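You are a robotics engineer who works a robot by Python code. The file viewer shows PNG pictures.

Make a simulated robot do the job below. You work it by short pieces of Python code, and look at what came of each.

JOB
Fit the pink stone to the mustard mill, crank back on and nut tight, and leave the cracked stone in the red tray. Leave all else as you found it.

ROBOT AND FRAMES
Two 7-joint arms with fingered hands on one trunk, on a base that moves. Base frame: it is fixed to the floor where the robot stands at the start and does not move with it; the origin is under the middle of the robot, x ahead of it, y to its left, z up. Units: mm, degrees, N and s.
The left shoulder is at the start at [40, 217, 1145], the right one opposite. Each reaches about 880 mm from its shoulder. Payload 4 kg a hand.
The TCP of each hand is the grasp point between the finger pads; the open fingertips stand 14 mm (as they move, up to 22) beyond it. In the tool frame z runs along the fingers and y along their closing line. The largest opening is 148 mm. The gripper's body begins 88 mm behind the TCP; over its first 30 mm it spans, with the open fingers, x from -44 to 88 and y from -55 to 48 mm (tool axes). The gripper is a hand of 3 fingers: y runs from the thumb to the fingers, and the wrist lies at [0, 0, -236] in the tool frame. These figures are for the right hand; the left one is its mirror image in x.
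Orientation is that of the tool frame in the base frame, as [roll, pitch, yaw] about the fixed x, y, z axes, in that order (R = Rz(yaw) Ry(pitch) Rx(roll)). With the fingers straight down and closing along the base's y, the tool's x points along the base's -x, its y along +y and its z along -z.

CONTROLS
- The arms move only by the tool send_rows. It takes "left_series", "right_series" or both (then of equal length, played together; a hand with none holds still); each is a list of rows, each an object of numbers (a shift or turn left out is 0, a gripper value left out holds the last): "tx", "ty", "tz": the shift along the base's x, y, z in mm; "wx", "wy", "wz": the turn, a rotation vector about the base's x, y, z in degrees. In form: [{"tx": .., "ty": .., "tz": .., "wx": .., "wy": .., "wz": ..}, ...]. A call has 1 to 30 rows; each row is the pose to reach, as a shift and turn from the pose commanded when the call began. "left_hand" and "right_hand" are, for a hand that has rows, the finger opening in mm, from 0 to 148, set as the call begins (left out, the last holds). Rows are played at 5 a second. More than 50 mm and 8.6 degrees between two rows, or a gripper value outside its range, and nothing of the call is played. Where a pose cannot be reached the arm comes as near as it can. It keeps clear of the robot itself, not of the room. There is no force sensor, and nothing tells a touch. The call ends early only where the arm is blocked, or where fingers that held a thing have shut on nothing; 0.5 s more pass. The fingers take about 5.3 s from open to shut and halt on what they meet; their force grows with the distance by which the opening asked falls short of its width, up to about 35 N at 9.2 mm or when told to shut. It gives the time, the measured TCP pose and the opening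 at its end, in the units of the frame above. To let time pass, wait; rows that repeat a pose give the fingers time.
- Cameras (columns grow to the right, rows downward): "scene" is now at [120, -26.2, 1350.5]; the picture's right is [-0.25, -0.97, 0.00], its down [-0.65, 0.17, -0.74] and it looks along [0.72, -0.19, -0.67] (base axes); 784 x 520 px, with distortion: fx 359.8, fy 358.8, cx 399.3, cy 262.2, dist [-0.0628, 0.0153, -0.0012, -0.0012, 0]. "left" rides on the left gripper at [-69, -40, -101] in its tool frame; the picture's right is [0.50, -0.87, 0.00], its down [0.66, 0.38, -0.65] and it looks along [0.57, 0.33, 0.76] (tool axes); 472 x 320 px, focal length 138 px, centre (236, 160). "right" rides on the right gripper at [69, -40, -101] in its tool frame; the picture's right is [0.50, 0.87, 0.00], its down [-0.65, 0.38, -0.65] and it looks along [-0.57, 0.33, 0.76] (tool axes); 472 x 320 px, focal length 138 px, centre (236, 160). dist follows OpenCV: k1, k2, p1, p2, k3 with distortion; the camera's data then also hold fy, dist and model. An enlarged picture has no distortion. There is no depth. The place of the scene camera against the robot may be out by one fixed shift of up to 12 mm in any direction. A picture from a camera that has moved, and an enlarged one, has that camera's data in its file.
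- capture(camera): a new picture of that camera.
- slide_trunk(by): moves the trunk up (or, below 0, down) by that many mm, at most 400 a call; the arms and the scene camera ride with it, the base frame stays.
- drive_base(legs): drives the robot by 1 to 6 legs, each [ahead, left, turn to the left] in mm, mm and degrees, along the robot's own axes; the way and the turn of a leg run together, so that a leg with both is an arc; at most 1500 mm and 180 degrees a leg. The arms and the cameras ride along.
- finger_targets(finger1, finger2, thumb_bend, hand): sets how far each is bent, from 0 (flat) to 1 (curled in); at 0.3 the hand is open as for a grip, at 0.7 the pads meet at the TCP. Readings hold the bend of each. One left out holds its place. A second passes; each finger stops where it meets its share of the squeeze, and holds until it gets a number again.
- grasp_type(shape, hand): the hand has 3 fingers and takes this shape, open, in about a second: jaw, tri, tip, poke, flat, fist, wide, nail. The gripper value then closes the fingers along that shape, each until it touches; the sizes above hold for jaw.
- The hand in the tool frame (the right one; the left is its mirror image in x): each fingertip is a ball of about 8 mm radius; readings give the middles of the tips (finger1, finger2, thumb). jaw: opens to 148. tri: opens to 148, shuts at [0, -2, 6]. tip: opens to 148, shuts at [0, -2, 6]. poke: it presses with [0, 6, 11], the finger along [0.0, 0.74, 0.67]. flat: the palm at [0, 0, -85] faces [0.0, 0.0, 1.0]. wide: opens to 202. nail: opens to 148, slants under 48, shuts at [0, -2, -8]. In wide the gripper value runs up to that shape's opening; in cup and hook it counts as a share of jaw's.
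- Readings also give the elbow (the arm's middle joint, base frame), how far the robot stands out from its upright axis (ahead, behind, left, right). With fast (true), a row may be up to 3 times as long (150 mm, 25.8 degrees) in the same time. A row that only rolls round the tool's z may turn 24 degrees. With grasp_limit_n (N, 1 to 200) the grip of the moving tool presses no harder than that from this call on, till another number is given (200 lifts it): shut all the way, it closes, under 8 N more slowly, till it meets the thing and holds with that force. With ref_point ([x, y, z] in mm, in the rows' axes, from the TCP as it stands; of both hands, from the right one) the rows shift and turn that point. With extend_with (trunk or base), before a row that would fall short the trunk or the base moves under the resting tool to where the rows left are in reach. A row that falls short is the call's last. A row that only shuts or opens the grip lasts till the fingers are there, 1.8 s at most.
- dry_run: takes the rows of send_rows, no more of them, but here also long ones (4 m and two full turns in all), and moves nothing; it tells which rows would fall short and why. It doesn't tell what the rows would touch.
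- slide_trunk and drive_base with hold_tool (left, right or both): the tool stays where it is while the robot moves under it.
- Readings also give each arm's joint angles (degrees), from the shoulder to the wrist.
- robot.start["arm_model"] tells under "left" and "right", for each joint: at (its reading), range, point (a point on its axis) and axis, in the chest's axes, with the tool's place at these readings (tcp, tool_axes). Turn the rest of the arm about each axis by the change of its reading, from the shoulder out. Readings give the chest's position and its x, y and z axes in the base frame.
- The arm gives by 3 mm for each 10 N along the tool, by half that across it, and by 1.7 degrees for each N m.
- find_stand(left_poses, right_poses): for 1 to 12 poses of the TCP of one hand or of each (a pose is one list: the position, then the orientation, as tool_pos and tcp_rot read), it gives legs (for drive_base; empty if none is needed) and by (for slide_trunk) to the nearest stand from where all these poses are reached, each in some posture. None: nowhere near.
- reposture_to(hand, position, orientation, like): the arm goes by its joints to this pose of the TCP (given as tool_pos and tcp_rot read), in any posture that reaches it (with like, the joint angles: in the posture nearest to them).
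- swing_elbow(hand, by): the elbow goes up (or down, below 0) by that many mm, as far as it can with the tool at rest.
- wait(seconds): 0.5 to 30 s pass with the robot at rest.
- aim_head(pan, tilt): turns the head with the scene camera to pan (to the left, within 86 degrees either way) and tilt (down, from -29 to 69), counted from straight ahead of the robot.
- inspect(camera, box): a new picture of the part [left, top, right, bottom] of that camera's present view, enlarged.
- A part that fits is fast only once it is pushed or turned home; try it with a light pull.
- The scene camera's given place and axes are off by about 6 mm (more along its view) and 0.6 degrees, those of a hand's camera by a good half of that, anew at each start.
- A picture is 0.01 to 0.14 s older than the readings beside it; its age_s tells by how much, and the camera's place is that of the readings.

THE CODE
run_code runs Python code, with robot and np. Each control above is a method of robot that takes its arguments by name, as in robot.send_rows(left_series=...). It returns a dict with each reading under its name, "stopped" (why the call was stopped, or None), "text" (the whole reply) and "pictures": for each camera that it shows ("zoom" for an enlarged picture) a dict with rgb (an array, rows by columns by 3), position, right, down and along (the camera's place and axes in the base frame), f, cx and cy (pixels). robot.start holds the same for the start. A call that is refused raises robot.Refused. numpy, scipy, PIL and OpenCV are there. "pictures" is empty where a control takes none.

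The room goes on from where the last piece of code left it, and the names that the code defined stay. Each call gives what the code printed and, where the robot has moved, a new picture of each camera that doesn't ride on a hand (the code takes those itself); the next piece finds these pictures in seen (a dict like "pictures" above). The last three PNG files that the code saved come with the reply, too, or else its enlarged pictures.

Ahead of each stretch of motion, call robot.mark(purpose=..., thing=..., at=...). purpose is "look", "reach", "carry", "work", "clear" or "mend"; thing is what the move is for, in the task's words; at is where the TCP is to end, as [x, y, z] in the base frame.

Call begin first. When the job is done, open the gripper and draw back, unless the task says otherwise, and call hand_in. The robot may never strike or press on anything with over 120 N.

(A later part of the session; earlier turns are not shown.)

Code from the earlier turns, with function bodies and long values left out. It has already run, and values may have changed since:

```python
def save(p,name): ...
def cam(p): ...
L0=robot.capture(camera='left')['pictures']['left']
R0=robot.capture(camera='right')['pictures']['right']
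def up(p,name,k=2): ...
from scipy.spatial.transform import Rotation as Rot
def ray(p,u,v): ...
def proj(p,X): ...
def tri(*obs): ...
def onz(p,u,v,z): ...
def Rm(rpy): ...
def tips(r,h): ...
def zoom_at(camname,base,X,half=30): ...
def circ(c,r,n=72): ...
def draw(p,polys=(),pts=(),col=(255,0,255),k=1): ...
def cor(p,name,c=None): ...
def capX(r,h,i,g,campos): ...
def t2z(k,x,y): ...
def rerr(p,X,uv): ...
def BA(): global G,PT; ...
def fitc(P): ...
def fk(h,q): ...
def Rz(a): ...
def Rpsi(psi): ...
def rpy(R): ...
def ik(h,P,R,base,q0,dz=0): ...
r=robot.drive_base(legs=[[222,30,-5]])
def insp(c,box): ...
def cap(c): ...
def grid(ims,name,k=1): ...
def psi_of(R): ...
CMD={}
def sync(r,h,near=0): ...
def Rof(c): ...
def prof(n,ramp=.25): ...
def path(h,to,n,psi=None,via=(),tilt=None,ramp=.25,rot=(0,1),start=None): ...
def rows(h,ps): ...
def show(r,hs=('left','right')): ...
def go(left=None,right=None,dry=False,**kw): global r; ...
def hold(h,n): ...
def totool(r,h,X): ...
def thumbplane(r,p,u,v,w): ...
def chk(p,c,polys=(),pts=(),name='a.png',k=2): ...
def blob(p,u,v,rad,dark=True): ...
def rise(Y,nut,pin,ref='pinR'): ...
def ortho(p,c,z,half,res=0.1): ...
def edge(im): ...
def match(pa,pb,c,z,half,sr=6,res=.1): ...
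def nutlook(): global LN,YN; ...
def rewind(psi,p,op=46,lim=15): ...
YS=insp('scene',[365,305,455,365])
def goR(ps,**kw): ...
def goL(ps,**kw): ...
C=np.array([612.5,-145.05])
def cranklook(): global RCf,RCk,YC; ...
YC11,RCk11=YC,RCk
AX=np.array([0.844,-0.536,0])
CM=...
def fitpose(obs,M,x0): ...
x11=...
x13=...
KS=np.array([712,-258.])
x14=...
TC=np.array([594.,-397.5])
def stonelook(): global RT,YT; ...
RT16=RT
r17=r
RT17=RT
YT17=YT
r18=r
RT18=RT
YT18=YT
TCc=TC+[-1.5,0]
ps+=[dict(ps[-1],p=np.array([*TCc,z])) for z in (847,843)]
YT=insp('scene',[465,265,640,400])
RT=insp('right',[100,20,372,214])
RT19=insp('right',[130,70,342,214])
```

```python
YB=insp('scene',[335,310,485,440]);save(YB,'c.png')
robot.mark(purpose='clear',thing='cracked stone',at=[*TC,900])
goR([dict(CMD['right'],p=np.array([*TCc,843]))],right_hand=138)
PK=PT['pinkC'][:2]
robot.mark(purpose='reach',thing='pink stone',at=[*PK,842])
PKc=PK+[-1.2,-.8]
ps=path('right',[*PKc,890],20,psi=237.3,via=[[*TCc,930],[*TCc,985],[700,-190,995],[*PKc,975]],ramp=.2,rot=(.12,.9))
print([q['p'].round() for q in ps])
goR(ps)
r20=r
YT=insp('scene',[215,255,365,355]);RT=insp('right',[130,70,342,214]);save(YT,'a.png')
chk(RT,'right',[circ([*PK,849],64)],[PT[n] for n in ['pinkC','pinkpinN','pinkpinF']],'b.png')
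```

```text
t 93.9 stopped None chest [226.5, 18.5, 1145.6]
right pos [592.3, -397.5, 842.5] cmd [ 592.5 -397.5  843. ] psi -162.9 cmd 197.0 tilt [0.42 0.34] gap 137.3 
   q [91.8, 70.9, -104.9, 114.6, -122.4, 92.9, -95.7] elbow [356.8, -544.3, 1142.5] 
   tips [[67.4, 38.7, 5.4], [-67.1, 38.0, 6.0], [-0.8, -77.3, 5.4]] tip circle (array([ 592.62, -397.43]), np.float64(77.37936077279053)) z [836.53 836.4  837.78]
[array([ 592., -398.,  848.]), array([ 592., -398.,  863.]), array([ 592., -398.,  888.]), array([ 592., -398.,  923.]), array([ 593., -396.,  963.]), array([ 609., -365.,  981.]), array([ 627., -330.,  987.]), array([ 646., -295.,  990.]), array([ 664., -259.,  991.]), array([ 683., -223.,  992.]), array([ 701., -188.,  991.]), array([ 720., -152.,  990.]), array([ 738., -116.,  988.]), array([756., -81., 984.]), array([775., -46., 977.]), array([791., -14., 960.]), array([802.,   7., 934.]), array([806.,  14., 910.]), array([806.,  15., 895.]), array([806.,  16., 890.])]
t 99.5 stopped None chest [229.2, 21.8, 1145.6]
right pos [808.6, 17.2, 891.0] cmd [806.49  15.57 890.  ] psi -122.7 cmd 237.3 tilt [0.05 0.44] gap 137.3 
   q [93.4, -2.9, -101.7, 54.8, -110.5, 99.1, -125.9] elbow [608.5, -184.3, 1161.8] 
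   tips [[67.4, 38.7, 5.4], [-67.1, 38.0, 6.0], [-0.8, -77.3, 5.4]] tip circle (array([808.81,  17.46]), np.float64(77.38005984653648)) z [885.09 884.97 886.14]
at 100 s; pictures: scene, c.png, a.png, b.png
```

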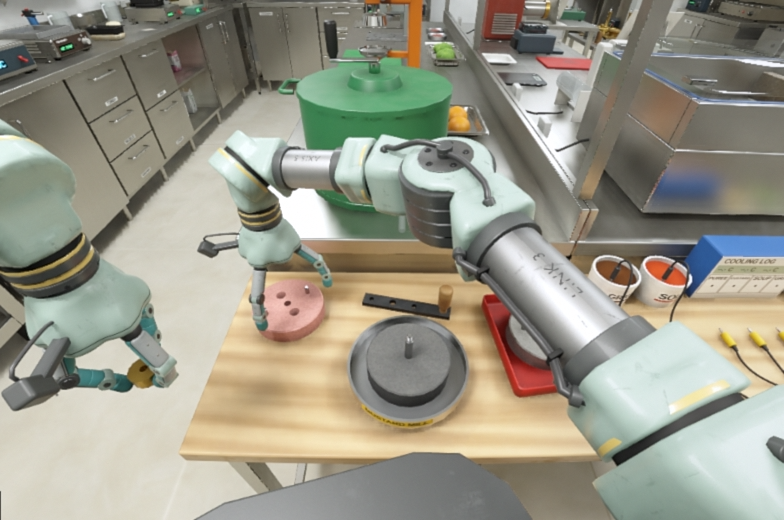

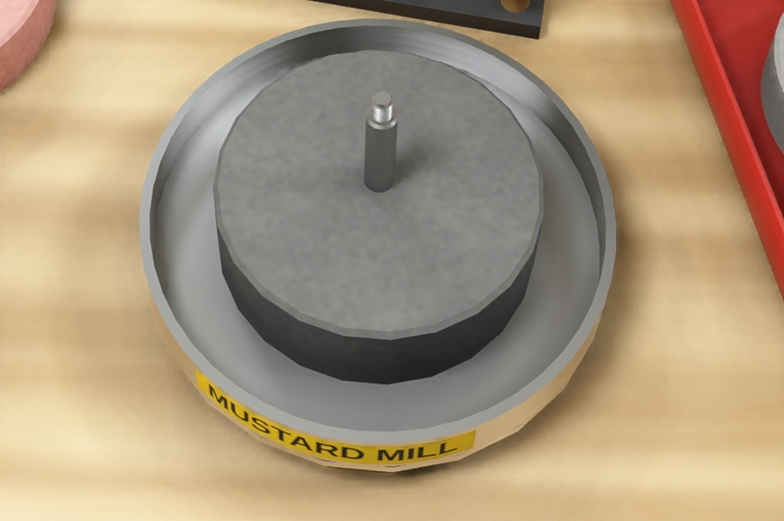

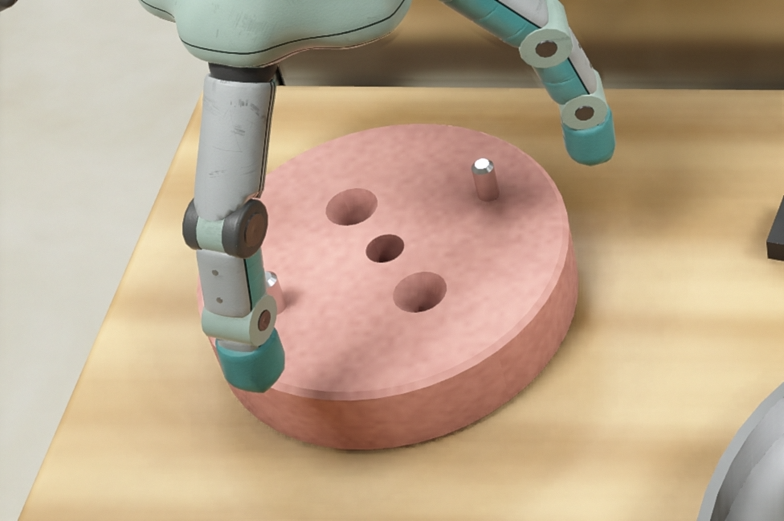

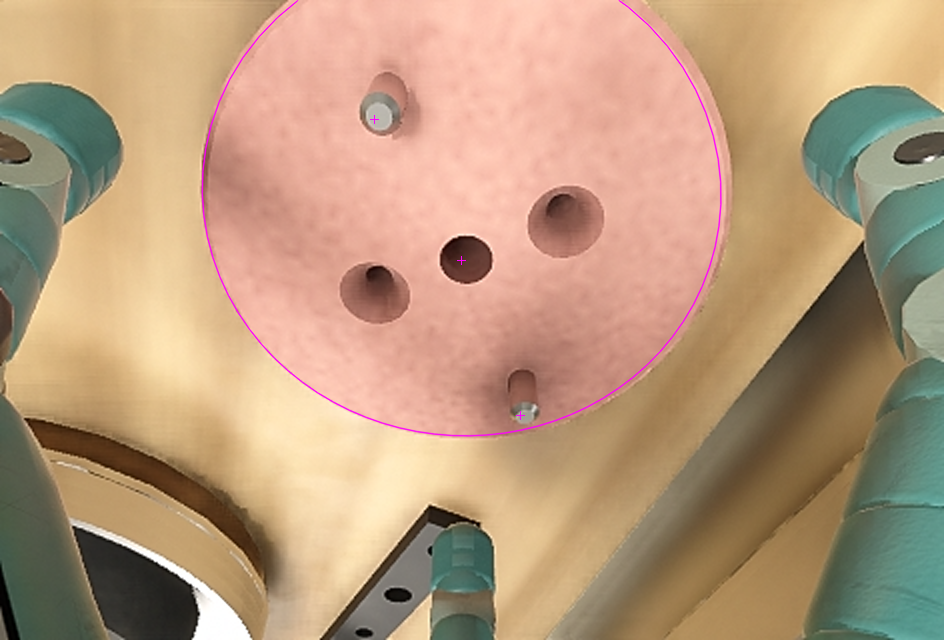

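```python
goR(path('right',[PKc[0]+.2,PKc[1]-.3,841.5],6),right_hand=148)
goR(hold('right',1),right_hand=0)
r21=r
YT=insp('scene',[215,255,365,355]);RT21=insp('right',[130,70,342,214]);save(YT,'a.png');up(RT21,'b.png')
```

```text
t 101.4 stopped None chest [228.5, 21.7, 1148.4]
right pos [806.8, 15.7, 841.0] cmd [806.69  15.27 841.5 ] psi -122.7 cmd 237.3 tilt [-0.12  0.55] gap 147.0 
   q [87.4, -3.3, -100.5, 53.0, -114.8, 96.3, -125.1] elbow [606.6, -177.5, 1122.8] 
   tips [[71.3, 41.5, 6.2], [-70.5, 40.9, 5.8], [-0.6, -81.6, 6.7]] tip circle (array([807.27,  16.03]), np.float64(81.86956419076378)) z [834.01 835.41 834.87]
t 103.4 stopped None chest [228.2, 21.6, 1148.4]
right pos [805.8, 16.0, 842.0] cmd [806.69  15.27 841.5 ] psi -122.7 cmd 237.3 tilt [0.02 0.58] gap 120.3 
   q [87.4, -3.2, -100.5, 53.2, -114.8, 96.3, -125.1] elbow [606.6, -177.5, 1122.8] 
   tips [[60.2, 36.8, 6.5], [-58.7, 34.4, 5.2], [-0.1, -67.8, 5.6]] tip circle (array([807.35,  16.68]), np.float64(68.8009315729955)) z [834.86 836.81 836.99]
at 103 s; pictures: scene, a.png, b.png
```

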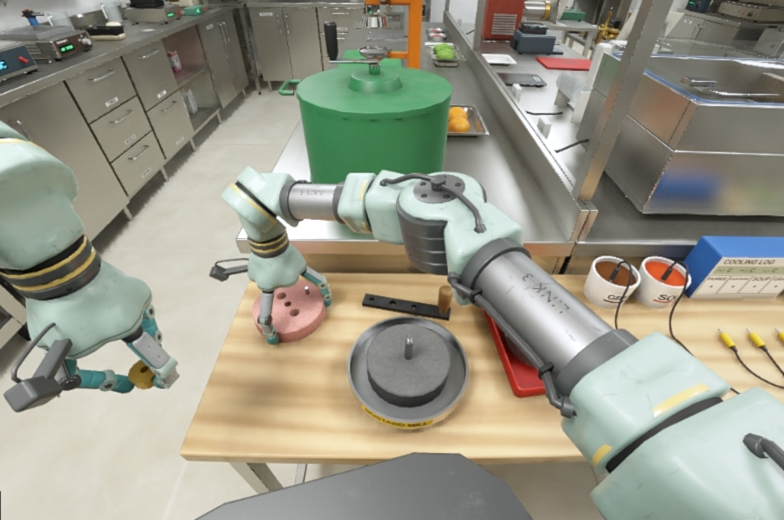

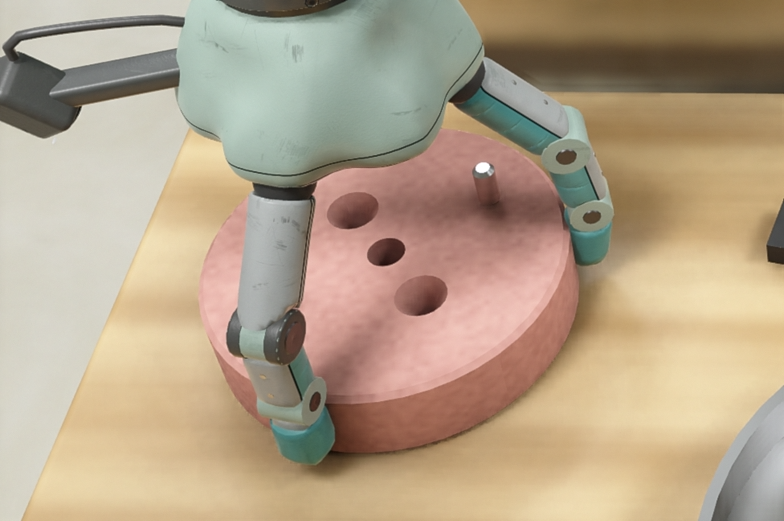

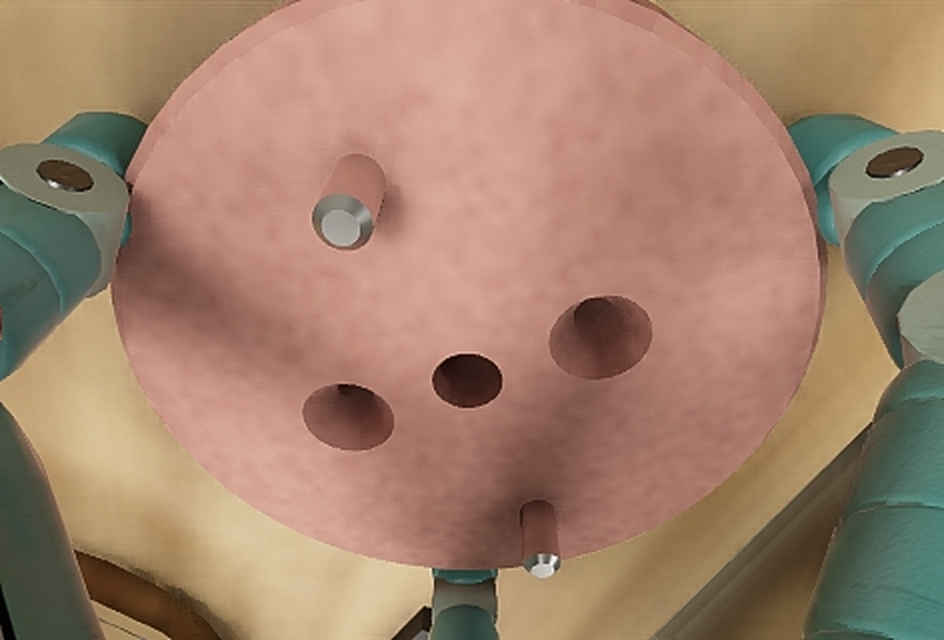

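```python
robot.mark(purpose='carry',thing='pink stone: onto the spindle of the mill',at=[*C,902])
p0=CMD['right']['p'];tg=np.array([611.1,-145.3])
ps=path('right',[*tg,961],16,psi=185,via=[[p0[0],p0[1],930],[p0[0]-25,p0[1]-20,985],[tg[0]+15,tg[1]+12,985]],ramp=.25,rot=(.12,.95))
print([q['p'].round() for q in ps])
goR(ps)
stonelook();r22=r;RT22=RT;YT22=YT
```

```text
[array([807.,  15., 845.]), array([807.,  15., 857.]), array([806.,  15., 876.]), array([805.,  14., 903.]), array([801.,  11., 933.]), array([792.,   4., 961.]), array([772., -13., 976.]), array([749., -32., 982.]), array([725., -51., 984.]), array([702., -71., 985.]), array([678., -90., 984.]), array([ 655., -110.,  982.]), array([ 634., -126.,  977.]), array([ 620., -138.,  970.]), array([ 613., -144.,  964.]), array([ 611., -145.,  961.])]
t 108.2 stopped None chest [228.6, 20.7, 1143.0]
right pos [612.0, -144.7, 960.6] cmd [ 611.1 -145.3  961. ] psi -174.9 cmd 185.0 tilt [0.28 0.23] gap 120.1 
   q [97.8, 36.1, -88.5, 122.2, -117.7, 111.7, -50.1] elbow [536.3, -416.1, 1187.6] 
   tips [[59.9, 34.8, 6.1], [-58.7, 34.4, 5.2], [-0.1, -67.8, 5.6]] tip circle (array([ 612.74, -145.17]), np.float64(68.37054051867386)) z [954.11 955.42 955.36]
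at 108 s; pictures: scene, a.png, b.png
```

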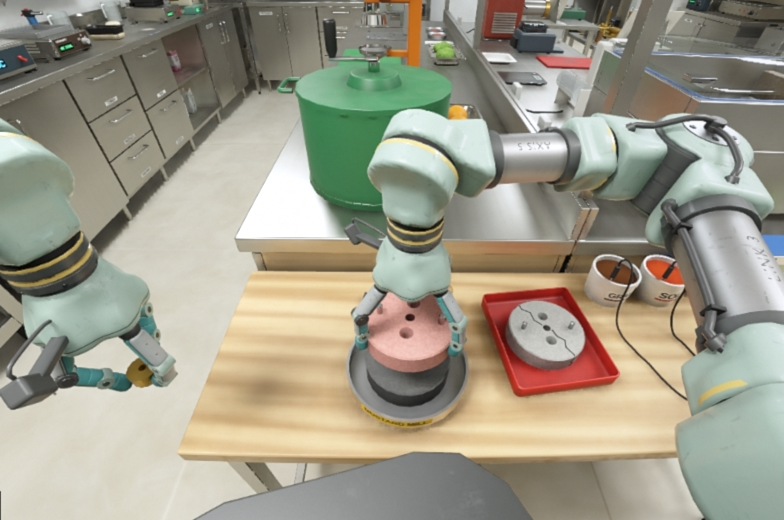

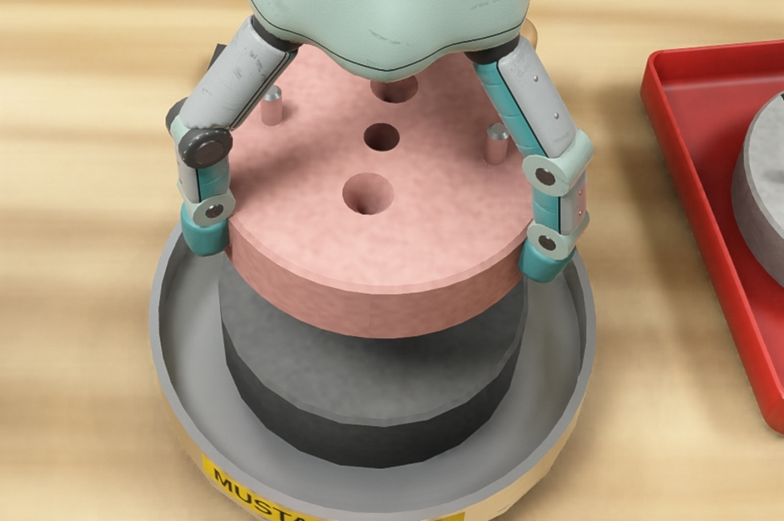

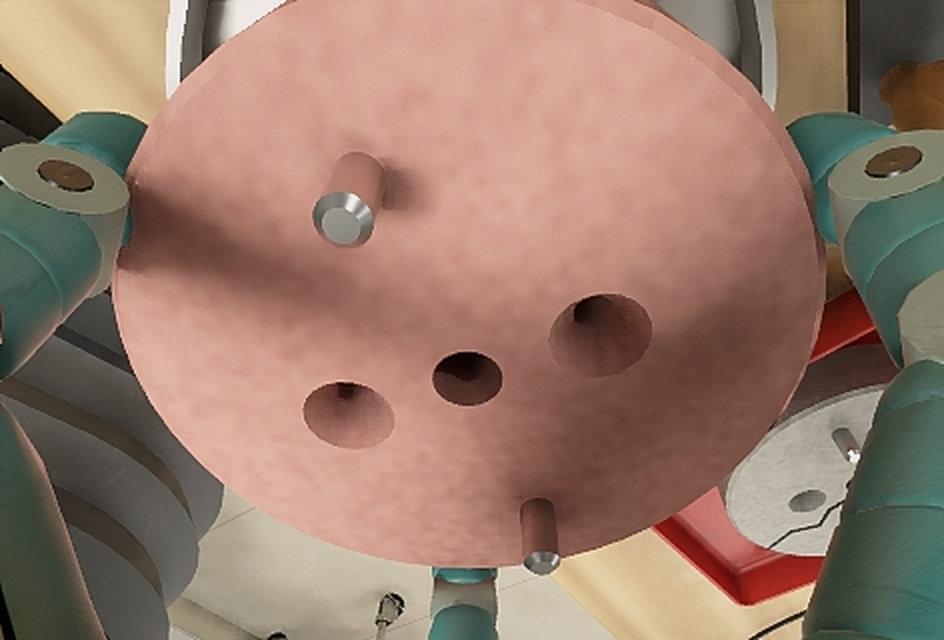

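```python
for nm,Y,R_,a,b,rr in [('stud',YT17,RT17,(377,201),(470,459),r17),('cracked up',YT18,RT18,(384,126),(471,378),r18),('pink',YT22,RT22,(381.5,137),(467,378),r22)]:
    print(nm,tri((cor(Y,'scene'),*a),(cor(R_,'right'),b[0]/2,b[1]/2)),onz(cor(R_,'right'),b[0]/2,b[1]/2,931.5 if nm=='stud' else rr['right_tool_pos'][2]+7.8))
print('hole on spindle',onz(cor(RT17,'right'),471/2,380/2,910.9))
```

```text
stud (array([ 612.79, -144.89,  931.52]), [0.1, 0.1]) [ 612.78 -144.84  931.5 ]
cracked up (array([ 612.75, -146.11,  978.08]), [0.3, 0.3]) [ 613.24 -146.08  978.9 ]
pink (array([ 612.43, -145.05,  971.07]), [0.2, 0.2]) [ 610.6  -146.44  968.4 ]
hole on spindle [ 612.99 -144.68  910.9 ]
at 108 s; pictures: none, as the robot has not moved
```

```python
lab=onz(cor(YT17,'scene'),235,480,858);trc=onz(cor(YT17,'scene'),660,62,848)
for Y in (YT18,YT22): print(match(cor(YT17,'scene'),cor(Y,'scene'),lab,858,12),match(cor(YT17,'scene'),cor(Y,'scene'),trc,848,14),Y['position'])
Rw=insp('right',[150,20,322,136]);chk(Rw,'right',[circ([*C,866],94),circ([*C,866],90)],[],'a.png')
chk(RT16,'right',[circ([*C,866],94),circ([*C,866],90)],[],'b.png')
```

```text
(array([0.2, 0.1]), 0.96) (array([0.2, 0. ]), 0.98) [ 341.3  -14.8 1350.6]
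(array([0.1, 0.1]), 0.99) (array([0.1, 0.1]), 0.98) [ 341.3  -14.7 1349.3]
at 108 s; pictures: a.png, b.png
```

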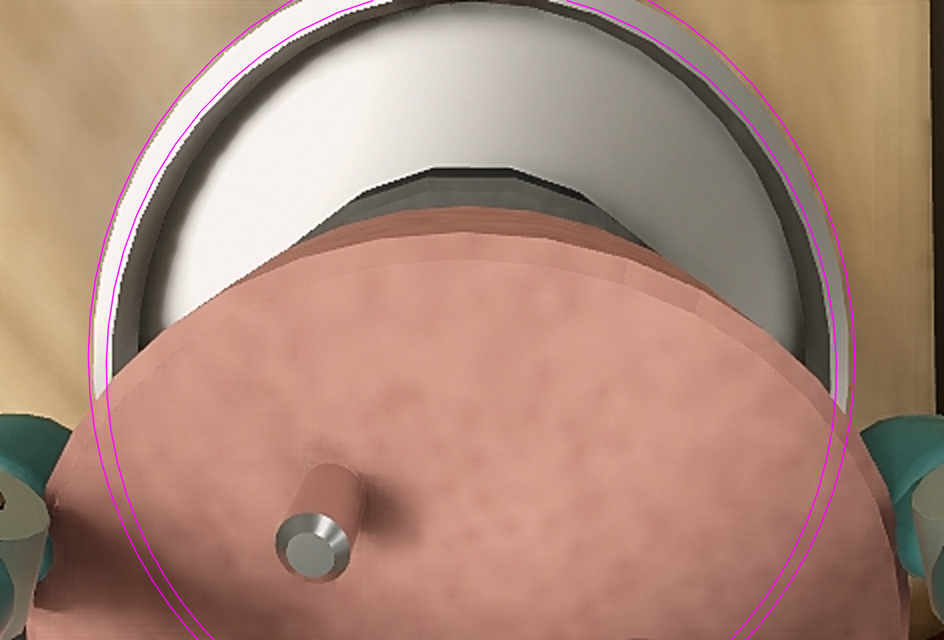

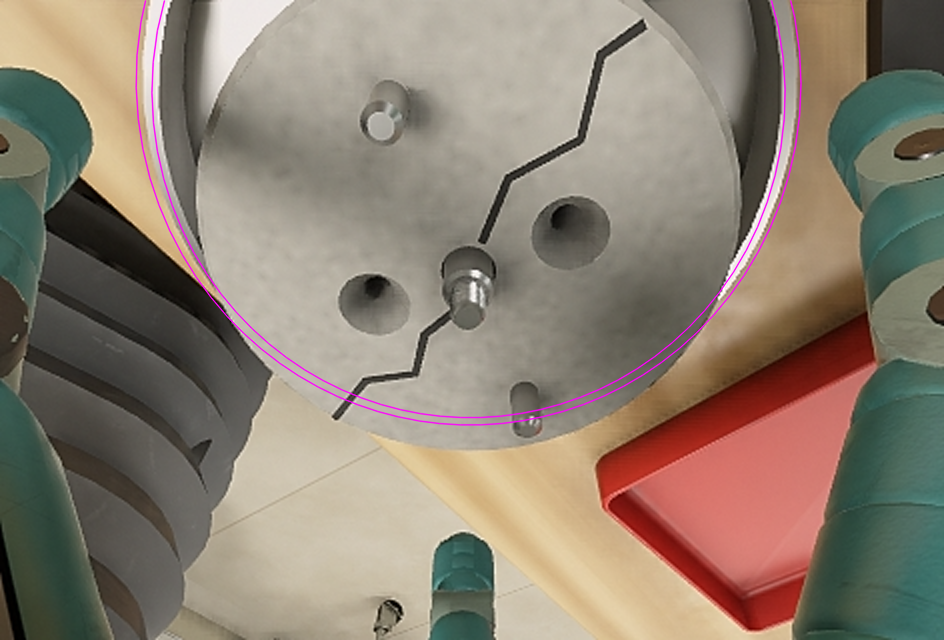

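```python
def tcp_cam(h):
    p=cap(h);p0_=L0 if h=='left' else R0
    A=np.stack([p['right'],p['down'],p['along']],1)
    sx=-1 if h=='left' else 1
    al=np.array([-0.5668*sx,0.3272,0.7561]);ri=np.array([.5,.866*sx,0]);B=np.stack([ri,np.cross(al,ri),al],1)
    R=A@B.T;P=p['position']-R@np.array([69.1*sx,-39.9,-101])
    ps=psi_of(R);return P,ps,Rot.from_matrix(R@Rpsi(ps).T).as_rotvec(degrees=True)
print(tcp_cam('right'))
tg=np.array([611.4,-145.2]);c0=CMD['right']
goR([dict(c0,p=np.array([*tg,z])) for z in (957,952,947,942,937,932)])
print(tcp_cam('right'))
ok=abs(tcp_cam('right')[0][2]-932)<3
if ok:
    goR([dict(c0,p=np.array([*tg,z])) for z in (926,918,911,905,901.5,899)])
    print(tcp_cam('right'))
stonelook();r23=r
```

```text
(array([ 610.84, -144.51,  962.61]), np.float64(-174.9088624295814), array([ 0.2 ,  0.32, -0.  ]))
t 110.0 stopped None chest [228.5, 20.6, 1143.1]
right pos [611.3, -145.5, 930.7] cmd [ 611.4 -145.2  932. ] psi -174.9 cmd 185.0 tilt [0.28 0.23] gap 120.1 
   q [94.5, 36.3, -90.3, 123.1, -120.7, 109.2, -48.3] elbow [539.3, -420.3, 1169.8] 
   tips [[59.9, 34.8, 6.1], [-58.5, 34.6, 6.4], [-0.1, -67.8, 5.6]] tip circle (array([ 612.08, -145.94]), np.float64(68.34613963831069)) z [924.21 924.32 925.46]
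(array([ 610.53, -144.18,  932.55]), np.float64(-174.92859220161887), array([0.32, 0.27, 0.  ]))
t 111.9 stopped None chest [228.2, 20.6, 1143.0]
right pos [611.8, -144.4, 901.8] cmd [ 611.4 -145.2  899. ] psi -174.9 cmd 185.0 tilt [0.37 0.33] gap 120.0 
   q [91.1, 36.2, -92.2, 122.9, -123.8, 106.5, -47.2] elbow [537.8, -417.7, 1146.9] 
   tips [[59.9, 34.8, 6.1], [-58.5, 34.6, 6.4], [-0.1, -67.8, 5.6]] tip circle (array([ 612.57, -144.84]), np.float64(68.3452757074919)) z [895.14 895.46 896.67]
(array([ 611.49, -143.84,  901.99]), np.float64(-174.94753769653252), array([ 0.39,  0.34, -0.  ]))
at 112 s; pictures: scene, a.png, b.png
```

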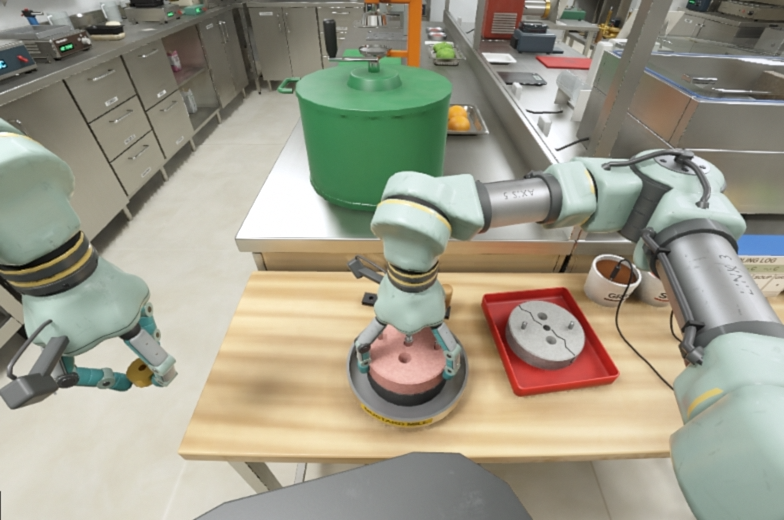

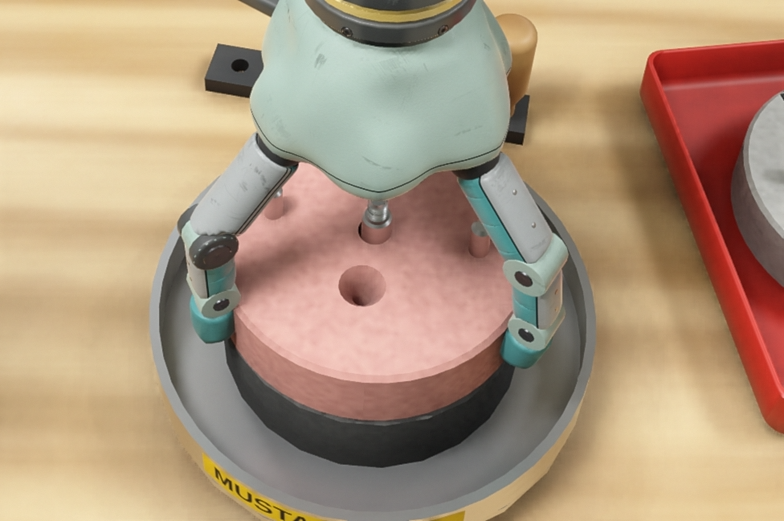

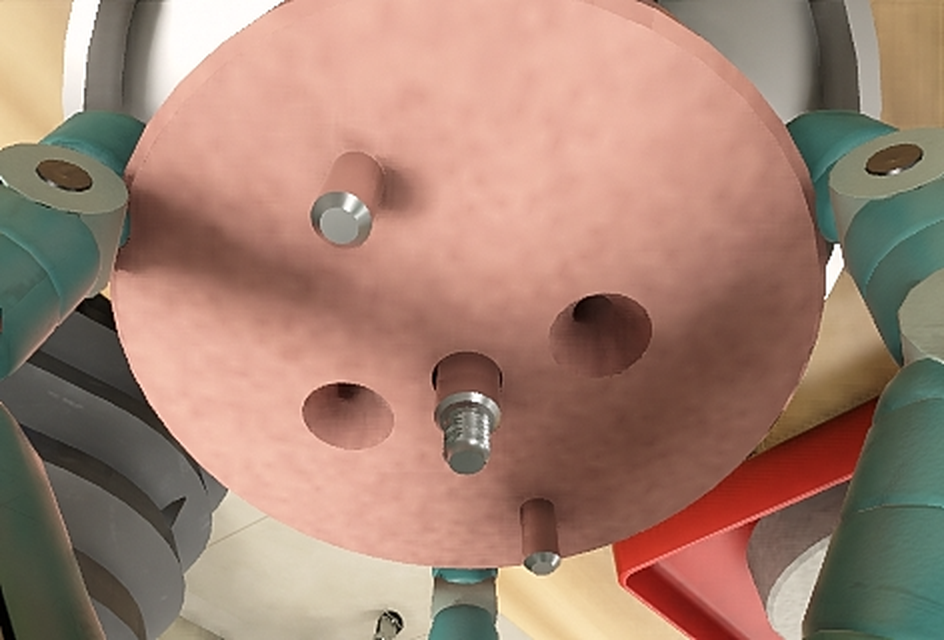

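```python
robot.mark(purpose='clear',thing='pink stone',at=[*C,950])
goR(hold('right',4)+path('right',[*tg,945],4,ramp=.3),right_hand=142)
robot.mark(purpose='reach',thing='crank',at=[*KS,867])
KS2=x14[:2]-98*np.array([np.cos(np.radians(x14[5])),np.sin(np.radians(x14[5]))]);print(KS2)
goR(path('right',[*KS2,912],15,psi=147,via=[[tg[0]+5,tg[1]-5,975],[*KS2,975]],ramp=.2,rot=(.1,.9)),right_hand=48)
r24=r
YC=insp('scene',[345,270,510,380]);RCk=insp('right',[40,10,290,180]);save(YC,'a.png');up(RCk,'b.png')
YP=insp('scene',[365,305,455,365]);save(YP,'c.png');print(tcp_cam('right'))
```

```text
t 115.1 stopped None chest [228.0, 20.6, 1143.0]
right pos [611.6, -145.2, 946.1] cmd [ 611.4 -145.2  945. ] psi -174.8 cmd 185.0 tilt [0.27 0.33] gap 141.4 
   q [96.2, 36.1, -89.9, 122.6, -119.1, 109.9, -49.0] elbow [536.5, -415.8, 1178.2] 
   tips [[68.0, 39.4, 6.5], [-68.0, 39.7, 5.6], [0.1, -78.5, 5.9]] tip circle (array([ 611.49, -145.29]), np.float64(78.60743691092632)) z [939.04 940.65 940.61]
[ 711.81 -256.59]
t 118.7 stopped None chest [228.1, 20.2, 1143.0]
right pos [711.8, -255.9, 911.3] cmd [ 711.81 -256.59  912.  ] psi 147.0 cmd 147.0 tilt [0.41 0.09] gap 47.0 
   q [92.4, 43.7, -92.3, 99.3, -122.6, 107.5, -40.7] elbow [507.7, -454.1, 1154.0] 
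   tips [[26.2, 15.7, 6.2], [-27.0, 16.4, 5.5], [-0.2, -31.9, 6.2]] tip circle (array([ 711.57, -255.06]), np.float64(31.35505820328297)) z [904.88 905.86 905.27]
(array([ 711.96, -255.56,  911.31]), np.float64(147.02089006466824), array([ 0.39, -0.08,  0.  ]))
at 119 s; pictures: scene, a.png, b.png, c.png
```

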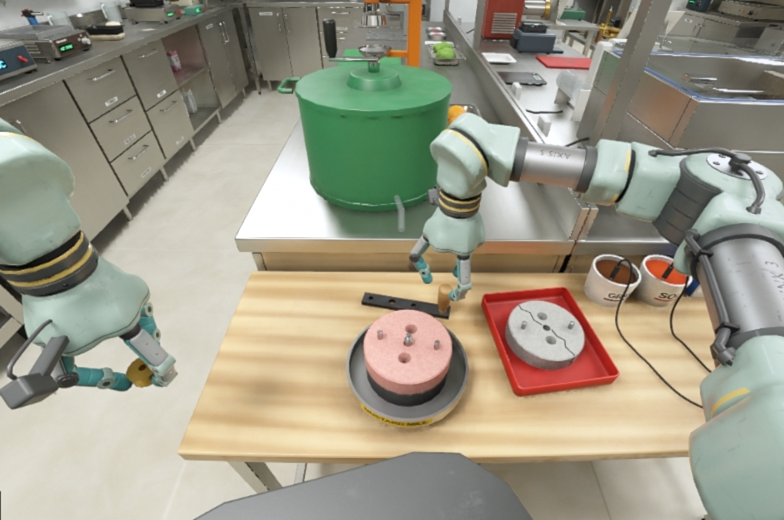

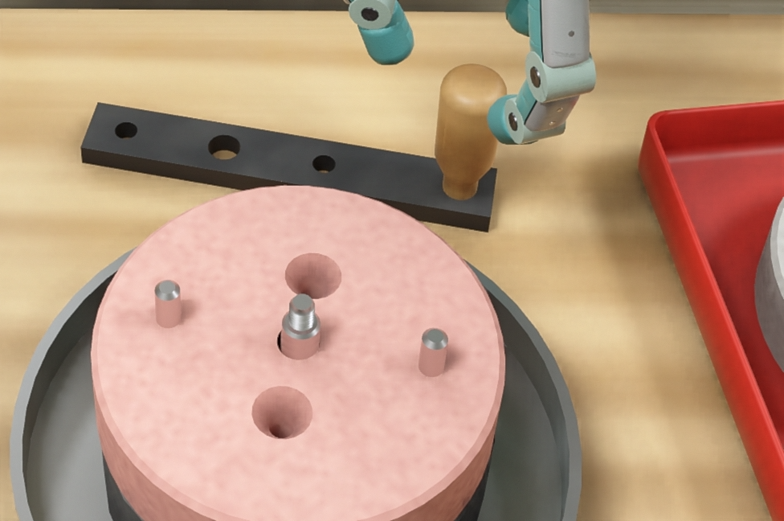

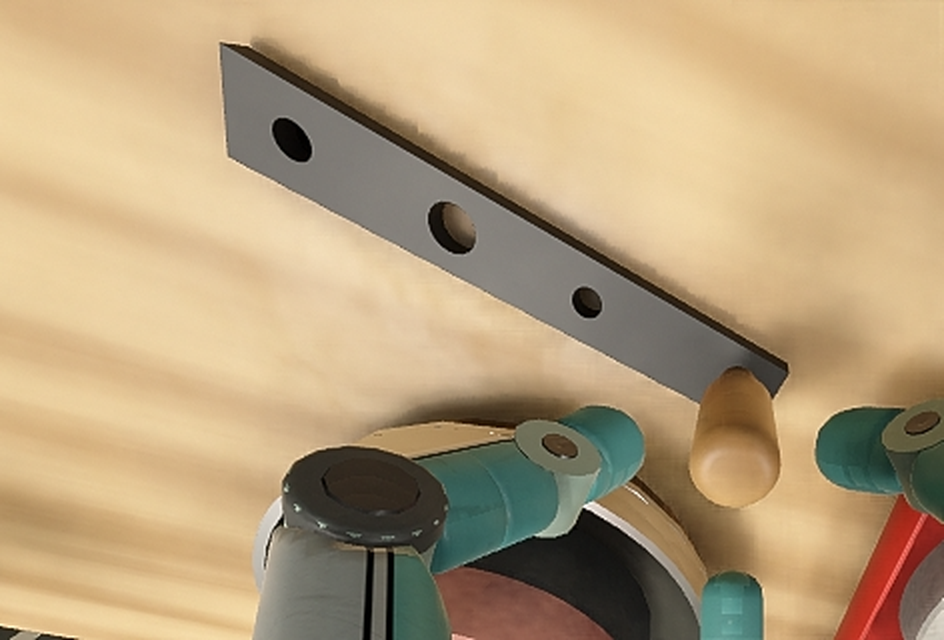

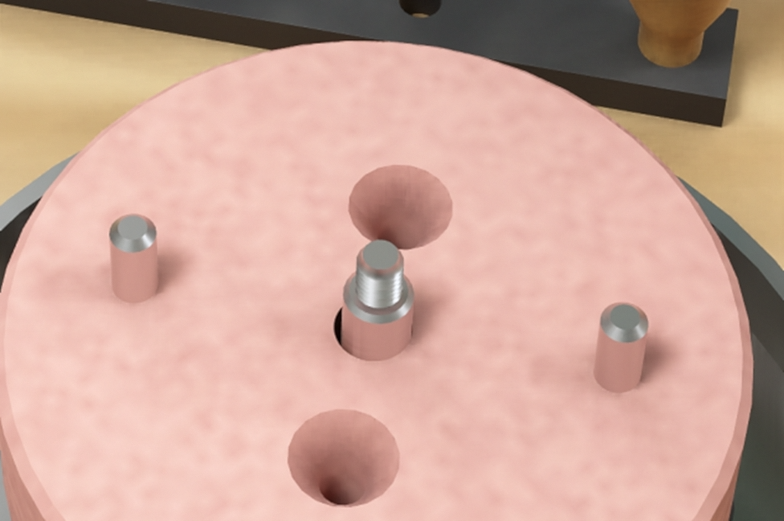

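```python
yp=cor(YP,'scene');ys=cor(YS,'scene')
PL=onz(yp,133,227.5,926.3);PR=onz(yp,624.5,316,926.3);ST=onz(yp,380,255.5,931.5)
print('new',PL,PR,ST,(PL+PR)/2,np.degrees(np.arctan2(*(PL-PR)[[1,0]])))
print('old',onz(ys,135.5,230,926.3),onz(ys,626,322,926.3),onz(ys,379,259,931.5))
x24=fitpose([(cor(YC,'scene'),1,dict(LF=(98,103),LN=(81,147),LNB=(83,162),RNB=(488,231),RF=(497,169),hL=(126,130),hC=(224,147),hR=(324,163.5))),(cor(RCk,'right'),2,dict(LF=(219,42),LN=(228,156),RF=(789,374),hL=(292,140),hC=(452,227.5),hR=(587,302)))],CM,x14)
KS2=x24[:2]-98*np.array([np.cos(np.radians(x24[5])),np.sin(np.radians(x24[5]))]);print(KS2)
assert np.linalg.norm(KS2-KS)<5
goR(path('right',[KS2[0]-.3,KS2[1]-.8,868.5],5))
goR(hold('right',1),right_hand=0,grasp_limit_n=28)
r25=r
YC=insp('scene',[345,270,510,380]);RCk=insp('right',[40,10,290,180]);save(YC,'a.png');up(RCk,'b.png')
```

```text
new [ 635.54 -109.01  926.3 ] [ 591.27 -180.12  926.3 ] [ 612.69 -144.82  931.5 ] [ 613.41 -144.57  926.3 ] 58.09498856406989
old [ 635.59 -109.66  926.3 ] [ 590.62 -180.51  926.3 ] [ 612.69 -144.95  931.5 ]
pose [ 764.86 -173.69  828.22    0.67    0.35   57.91] rms 0.32
[ 712.8  -256.72]
t 120.4 stopped None chest [228.1, 20.2, 1143.0]
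right pos [713.0, -256.5, 868.0] cmd [ 712.5  -257.52  868.5 ] psi 147.0 cmd 147.0 tilt [0.41 0.09] gap 47.0 
   q [87.3, 43.5, -92.9, 98.7, -124.6, 102.8, -38.7] elbow [507.3, -451.7, 1128.8] 
   tips [[26.2, 15.7, 6.2], [-27.0, 16.4, 5.5], [-0.2, -31.9, 6.2]] tip circle (array([ 712.77, -255.66]), np.float64(31.355058203281693)) z [861.58 862.56 861.97]
t 123.3 stopped None chest [227.9, 18.5, 1143.8]
right pos [713.3, -256.6, 868.3] cmd [ 712.5  -257.52  868.5 ] psi 147.0 cmd 147.0 tilt [0.36 0.  ] gap 19.6 
   q [87.4, 43.5, -92.9, 98.6, -124.6, 102.9, -38.8] elbow [510.7, -452.8, 1127.4] 
   tips [[13.5, 9.4, 5.2], [-14.5, 9.4, 5.3], [-0.2, -16.6, 4.5]] tip circle (array([ 712.79, -256.44]), np.float64(16.76872956738864)) z [863.   863.   863.89]
at 123 s; pictures: scene, a.png, b.png
```

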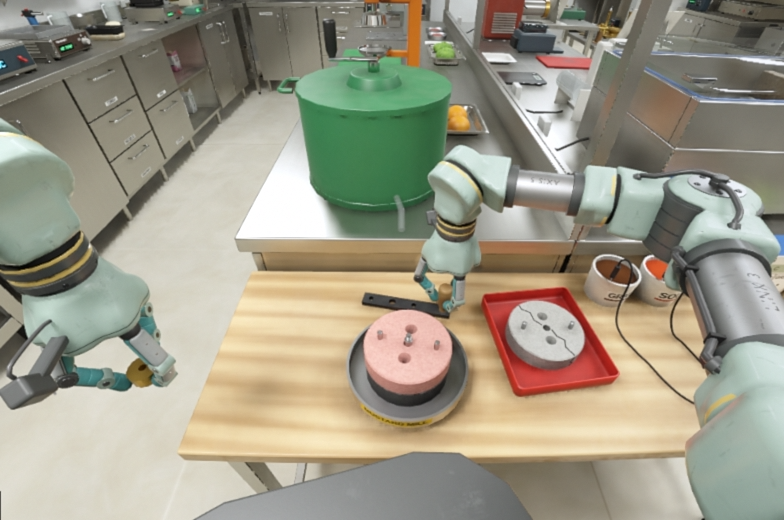

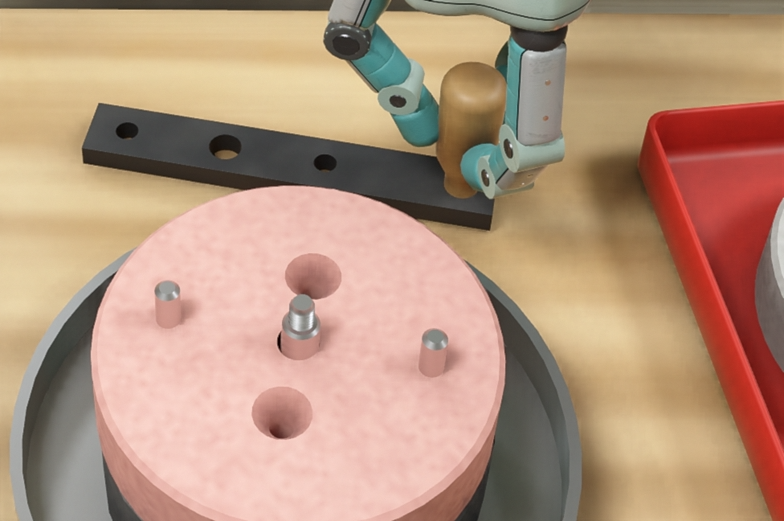

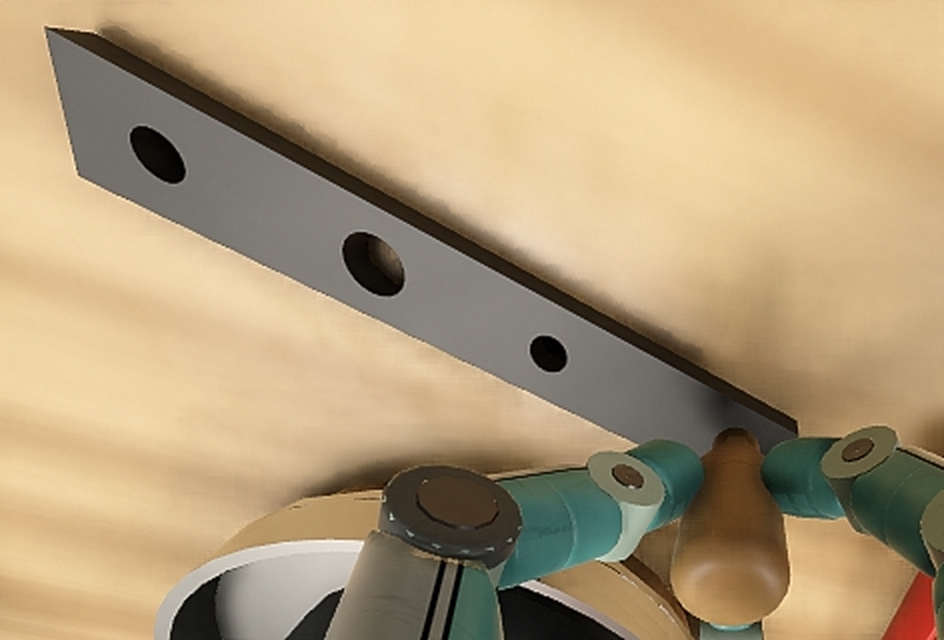

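```python
robot.mark(purpose='carry',thing='crank: back onto spindle and pins',at=[560,-228,959])
p0=CMD['right']['p']
ps=path('right',p0+[0,0,5],2,tilt=AX*4.7,ramp=0)
ps+=path('right',[559.9,-228.7,990],12,via=[[p0[0],p0[1],960],[p0[0]-15,p0[1]+3,1010],[580,-232,1005]],start=ps[-1])
print([(round((q['p']-[560,-228.5,0])@AX),round(q['p'][2]-50)) for q in ps])
goR(ps)
r26=r;cranklook();print(tcp_cam('right'))
```

```text
[(144, 821), (144, 824), (144, 829), (144, 844), (144, 869), (142, 899), (139, 929), (122, 951), (95, 957), (67, 957), (39, 954), (17, 949), (4, 943), (0, 940)]
t 127.7 stopped None chest [227.3, 19.6, 1143.7]
right pos [561.6, -229.2, 991.2] cmd [ 559.9 -228.7  990. ] psi 147.1 cmd 147.0 tilt [ 4.17 -2.58] gap 19.7 
   q [97.2, 55.5, -79.7, 134.3, -115.5, 115.2, -20.2] elbow [447.2, -501.4, 1177.5] 
   tips [[13.5, 9.4, 5.2], [-14.5, 9.4, 5.3], [-0.2, -16.6, 4.5]] tip circle (array([ 561.29, -228.75]), np.float64(16.71389534073488)) z [985.19 985.14 988.13]
(array([ 559.97, -227.88,  990.9 ]), np.float64(147.08430815202925), array([ 4.11, -2.55, -0.  ]))
at 128 s; pictures: scene, a.png, b.png
```

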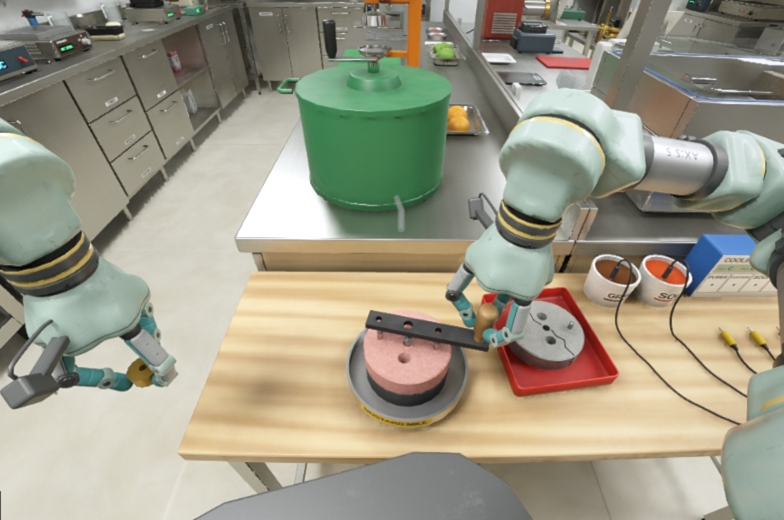

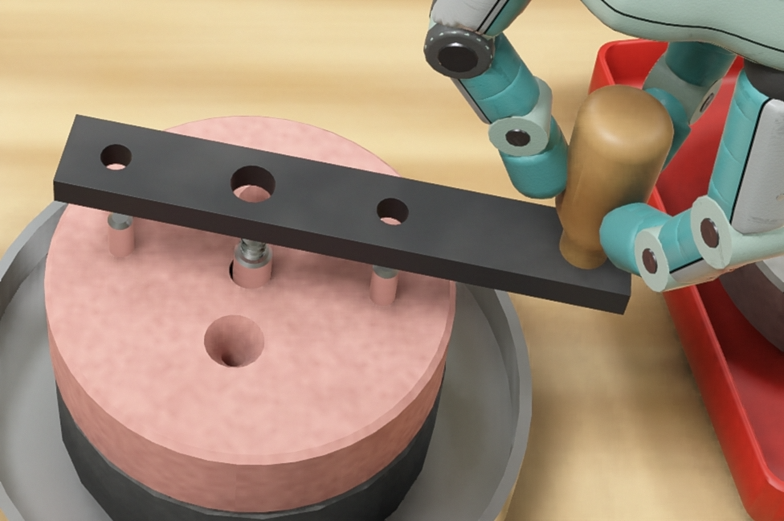

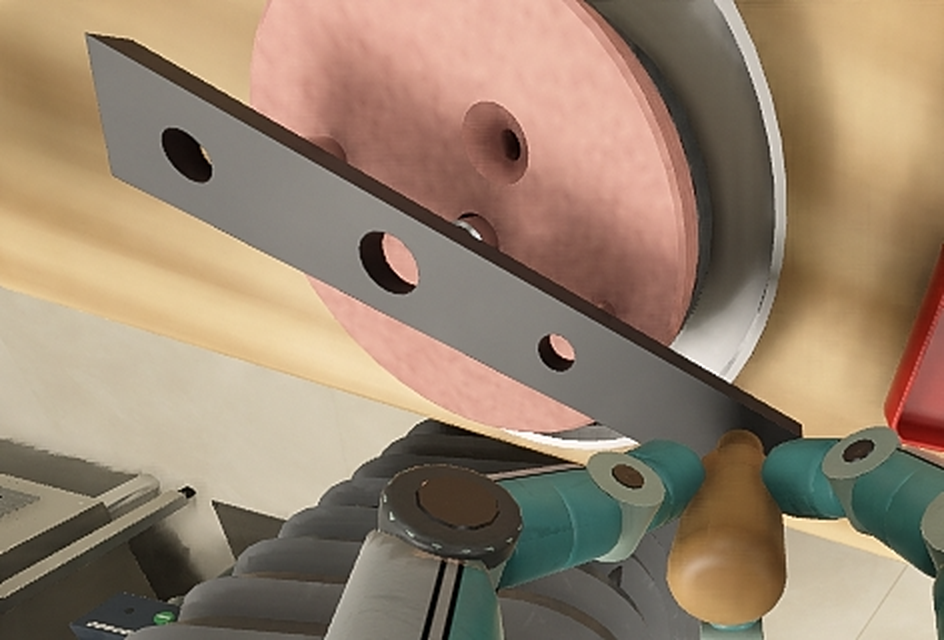

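```python
yc=cor(YC,'scene');rc=cor(RCk,'right')
x26=fitpose([(yc,1,dict(LF=(76,114),LN=(53,182),LNB=(55,200),RN=(629,296),RNB=(625,315),hL=(116,157),hC=(253,183.5),hR=(392.5,211.5))),(rc,2,dict(LF=(85,33),LN=(112,175),LFB=(132,39),RFB=(801,427),hL=(187.5,155),hC=(390,262),hR=(557,352))),],CM,[*C,950,0,0,57])
for a,b in [((116,157),(187.5,155)),((253,183.5),(390,262)),((392.5,211.5),(557,352))]: print(tri((yc,*a),(rc,b[0]/2,b[1]/2)))
# same method on the seated crank, before it was lifted
for a,b in [((123,218),(119,150)),((254,234),(342,274)),((388,268),(540,360))]: print('ref',tri((cor(YC11,'scene'),*a),(cor(RCk11,'right'),b[0]/2,b[1]/2)))
print(x11,x13)
```

```text
pose [ 612.82 -144.06  955.08   -1.04   -1.39   57.72] rms 0.42
(array([ 635.29, -108.59,  955.97]), [0.3, 0.3])
(array([ 613.11, -144.39,  954.63]), [0.4, 0.4])
(array([ 590.66, -179.92,  953.47]), [0.5, 0.5])
ref (array([ 636.13, -109.96,  925.21]), [0.2, 0.2])
ref (array([ 613.36, -145.31,  929.78]), [0.1, 0.1])
ref (array([ 591.11, -181.05,  924.75]), [0.1, 0.1])
[ 613.03 -145.22  919.99   -1.19    0.49   57.67] [ 613.18 -144.29  952.82   -1.55    0.34   57.95]
at 128 s; pictures: none, as the robot has not moved
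```

```python
goR(path('right',[561.3,-228.8,975],4,psi=147.25,tilt=AX*3.2,rot=(0,.6),via=[[561.3,-228.8,988]]))
r27=r;cranklook();print(tcp_cam('right'))
```

```text
t 129.1 stopped None chest [227.3, 19.6, 1143.7]
right pos [562.4, -227.5, 975.4] cmd [ 561.3 -228.8  975. ] psi 147.5 cmd 147.2 tilt [ 3.01 -1.8 ] gap 19.7 
   q [95.8, 54.7, -81.5, 134.2, -117.5, 114.9, -20.2] elbow [452.2, -499.7, 1173.6] 
   tips [[13.5, 9.4, 5.2], [-14.5, 9.4, 5.3], [-0.2, -16.6, 4.5]] tip circle (array([ 562.03, -227.13]), np.float64(16.736808604431083)) z [969.61 969.56 971.92]
(array([ 561.26, -227.38,  975.5 ]), np.float64(147.5736236885792), array([ 2.94, -1.84, -0.  ]))
at 129 s; pictures: scene, a.png, b.png
```

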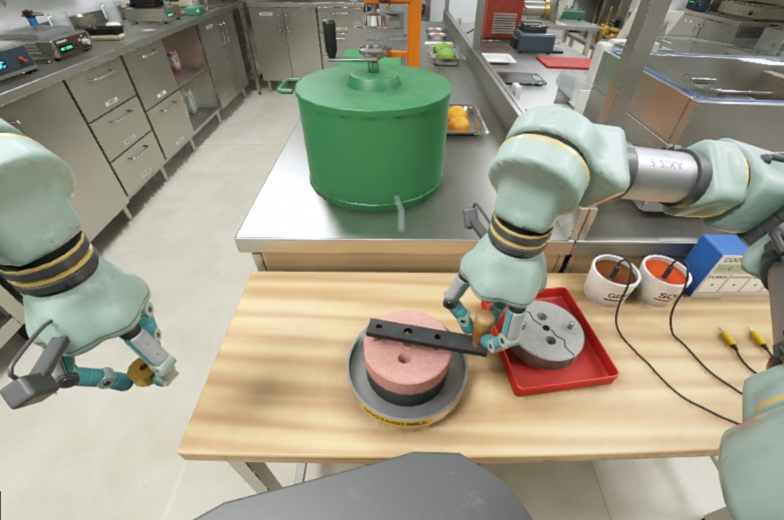

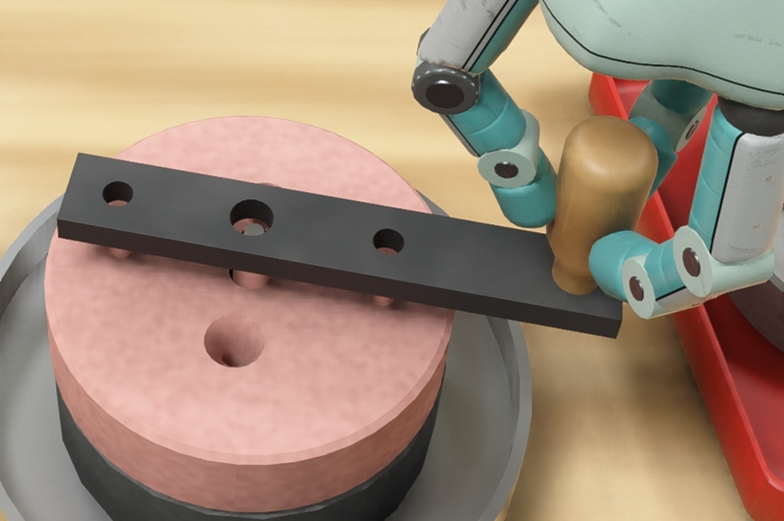

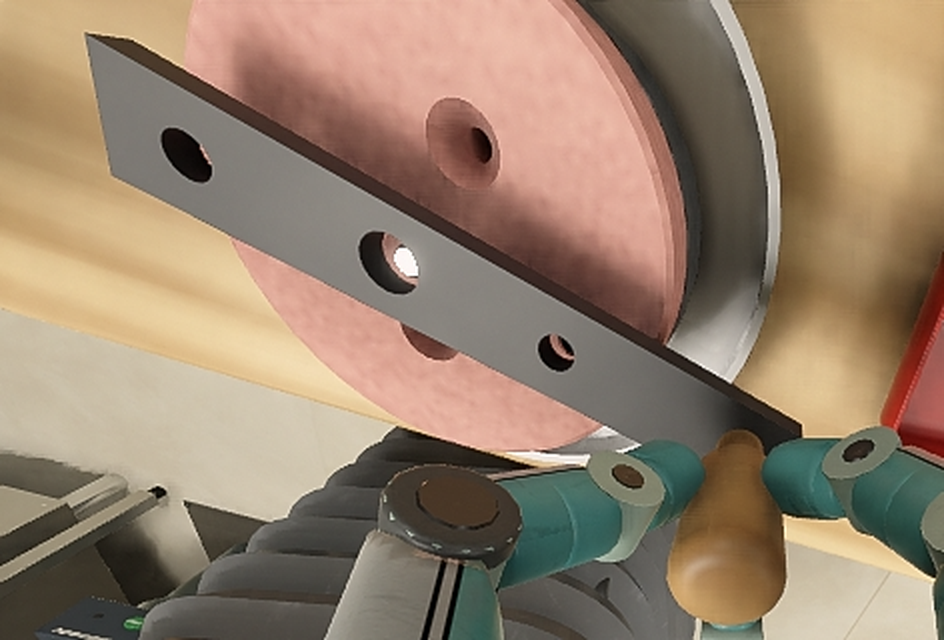

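```python
yc=cor(YC,'scene');rc=cor(RCk,'right')
for a,b in [((118,194),(187.5,155)),((252,217.5),(390,262)),((388.5,242),(557,352)),((253,232),(406,261))]: print(tri((yc,*a),(rc,b[0]/2,b[1]/2)))
```

```text
(array([ 635.17, -108.73,  937.82]), [0.4, 0.4])
(array([ 613.32, -144.65,  937.49]), [0.4, 0.4])
(array([ 591.26, -180.29,  937.43]), [0.4, 0.4])
(array([ 612.49, -144.81,  931.22]), [0.4, 0.4])
at 129 s; pictures: none, as the robot has not moved
```

```python
c0=CMD['right']
goR([dict(c0,p=np.array([561.5,-229.2,z])) for z in (972,968.5,965,961.5,958.5,956.5)])
r28=r;cranklook();print(tcp_cam('right'))
```

```text
t 131.0 stopped None chest [226.8, 19.6, 1143.7]
right pos [561.8, -229.4, 957.8] cmd [ 561.5 -229.2  956.5] psi 147.4 cmd 147.2 tilt [ 3.06 -1.72] gap 19.7 
   q [93.4, 55.1, -82.5, 134.9, -119.6, 113.0, -19.3] elbow [451.3, -499.5, 1162.3] 
   tips [[13.5, 9.4, 5.2], [-14.5, 9.4, 5.3], [-0.2, -16.6, 4.5]] tip circle (array([ 561.42, -229.03]), np.float64(16.7368473220134)) z [951.99 951.99 954.32]
(array([ 560.86, -228.45,  958.59]), np.float64(147.49226469407859), array([ 3.  , -1.78, -0.  ]))
at 131 s; pictures: scene, a.png, b.png
```

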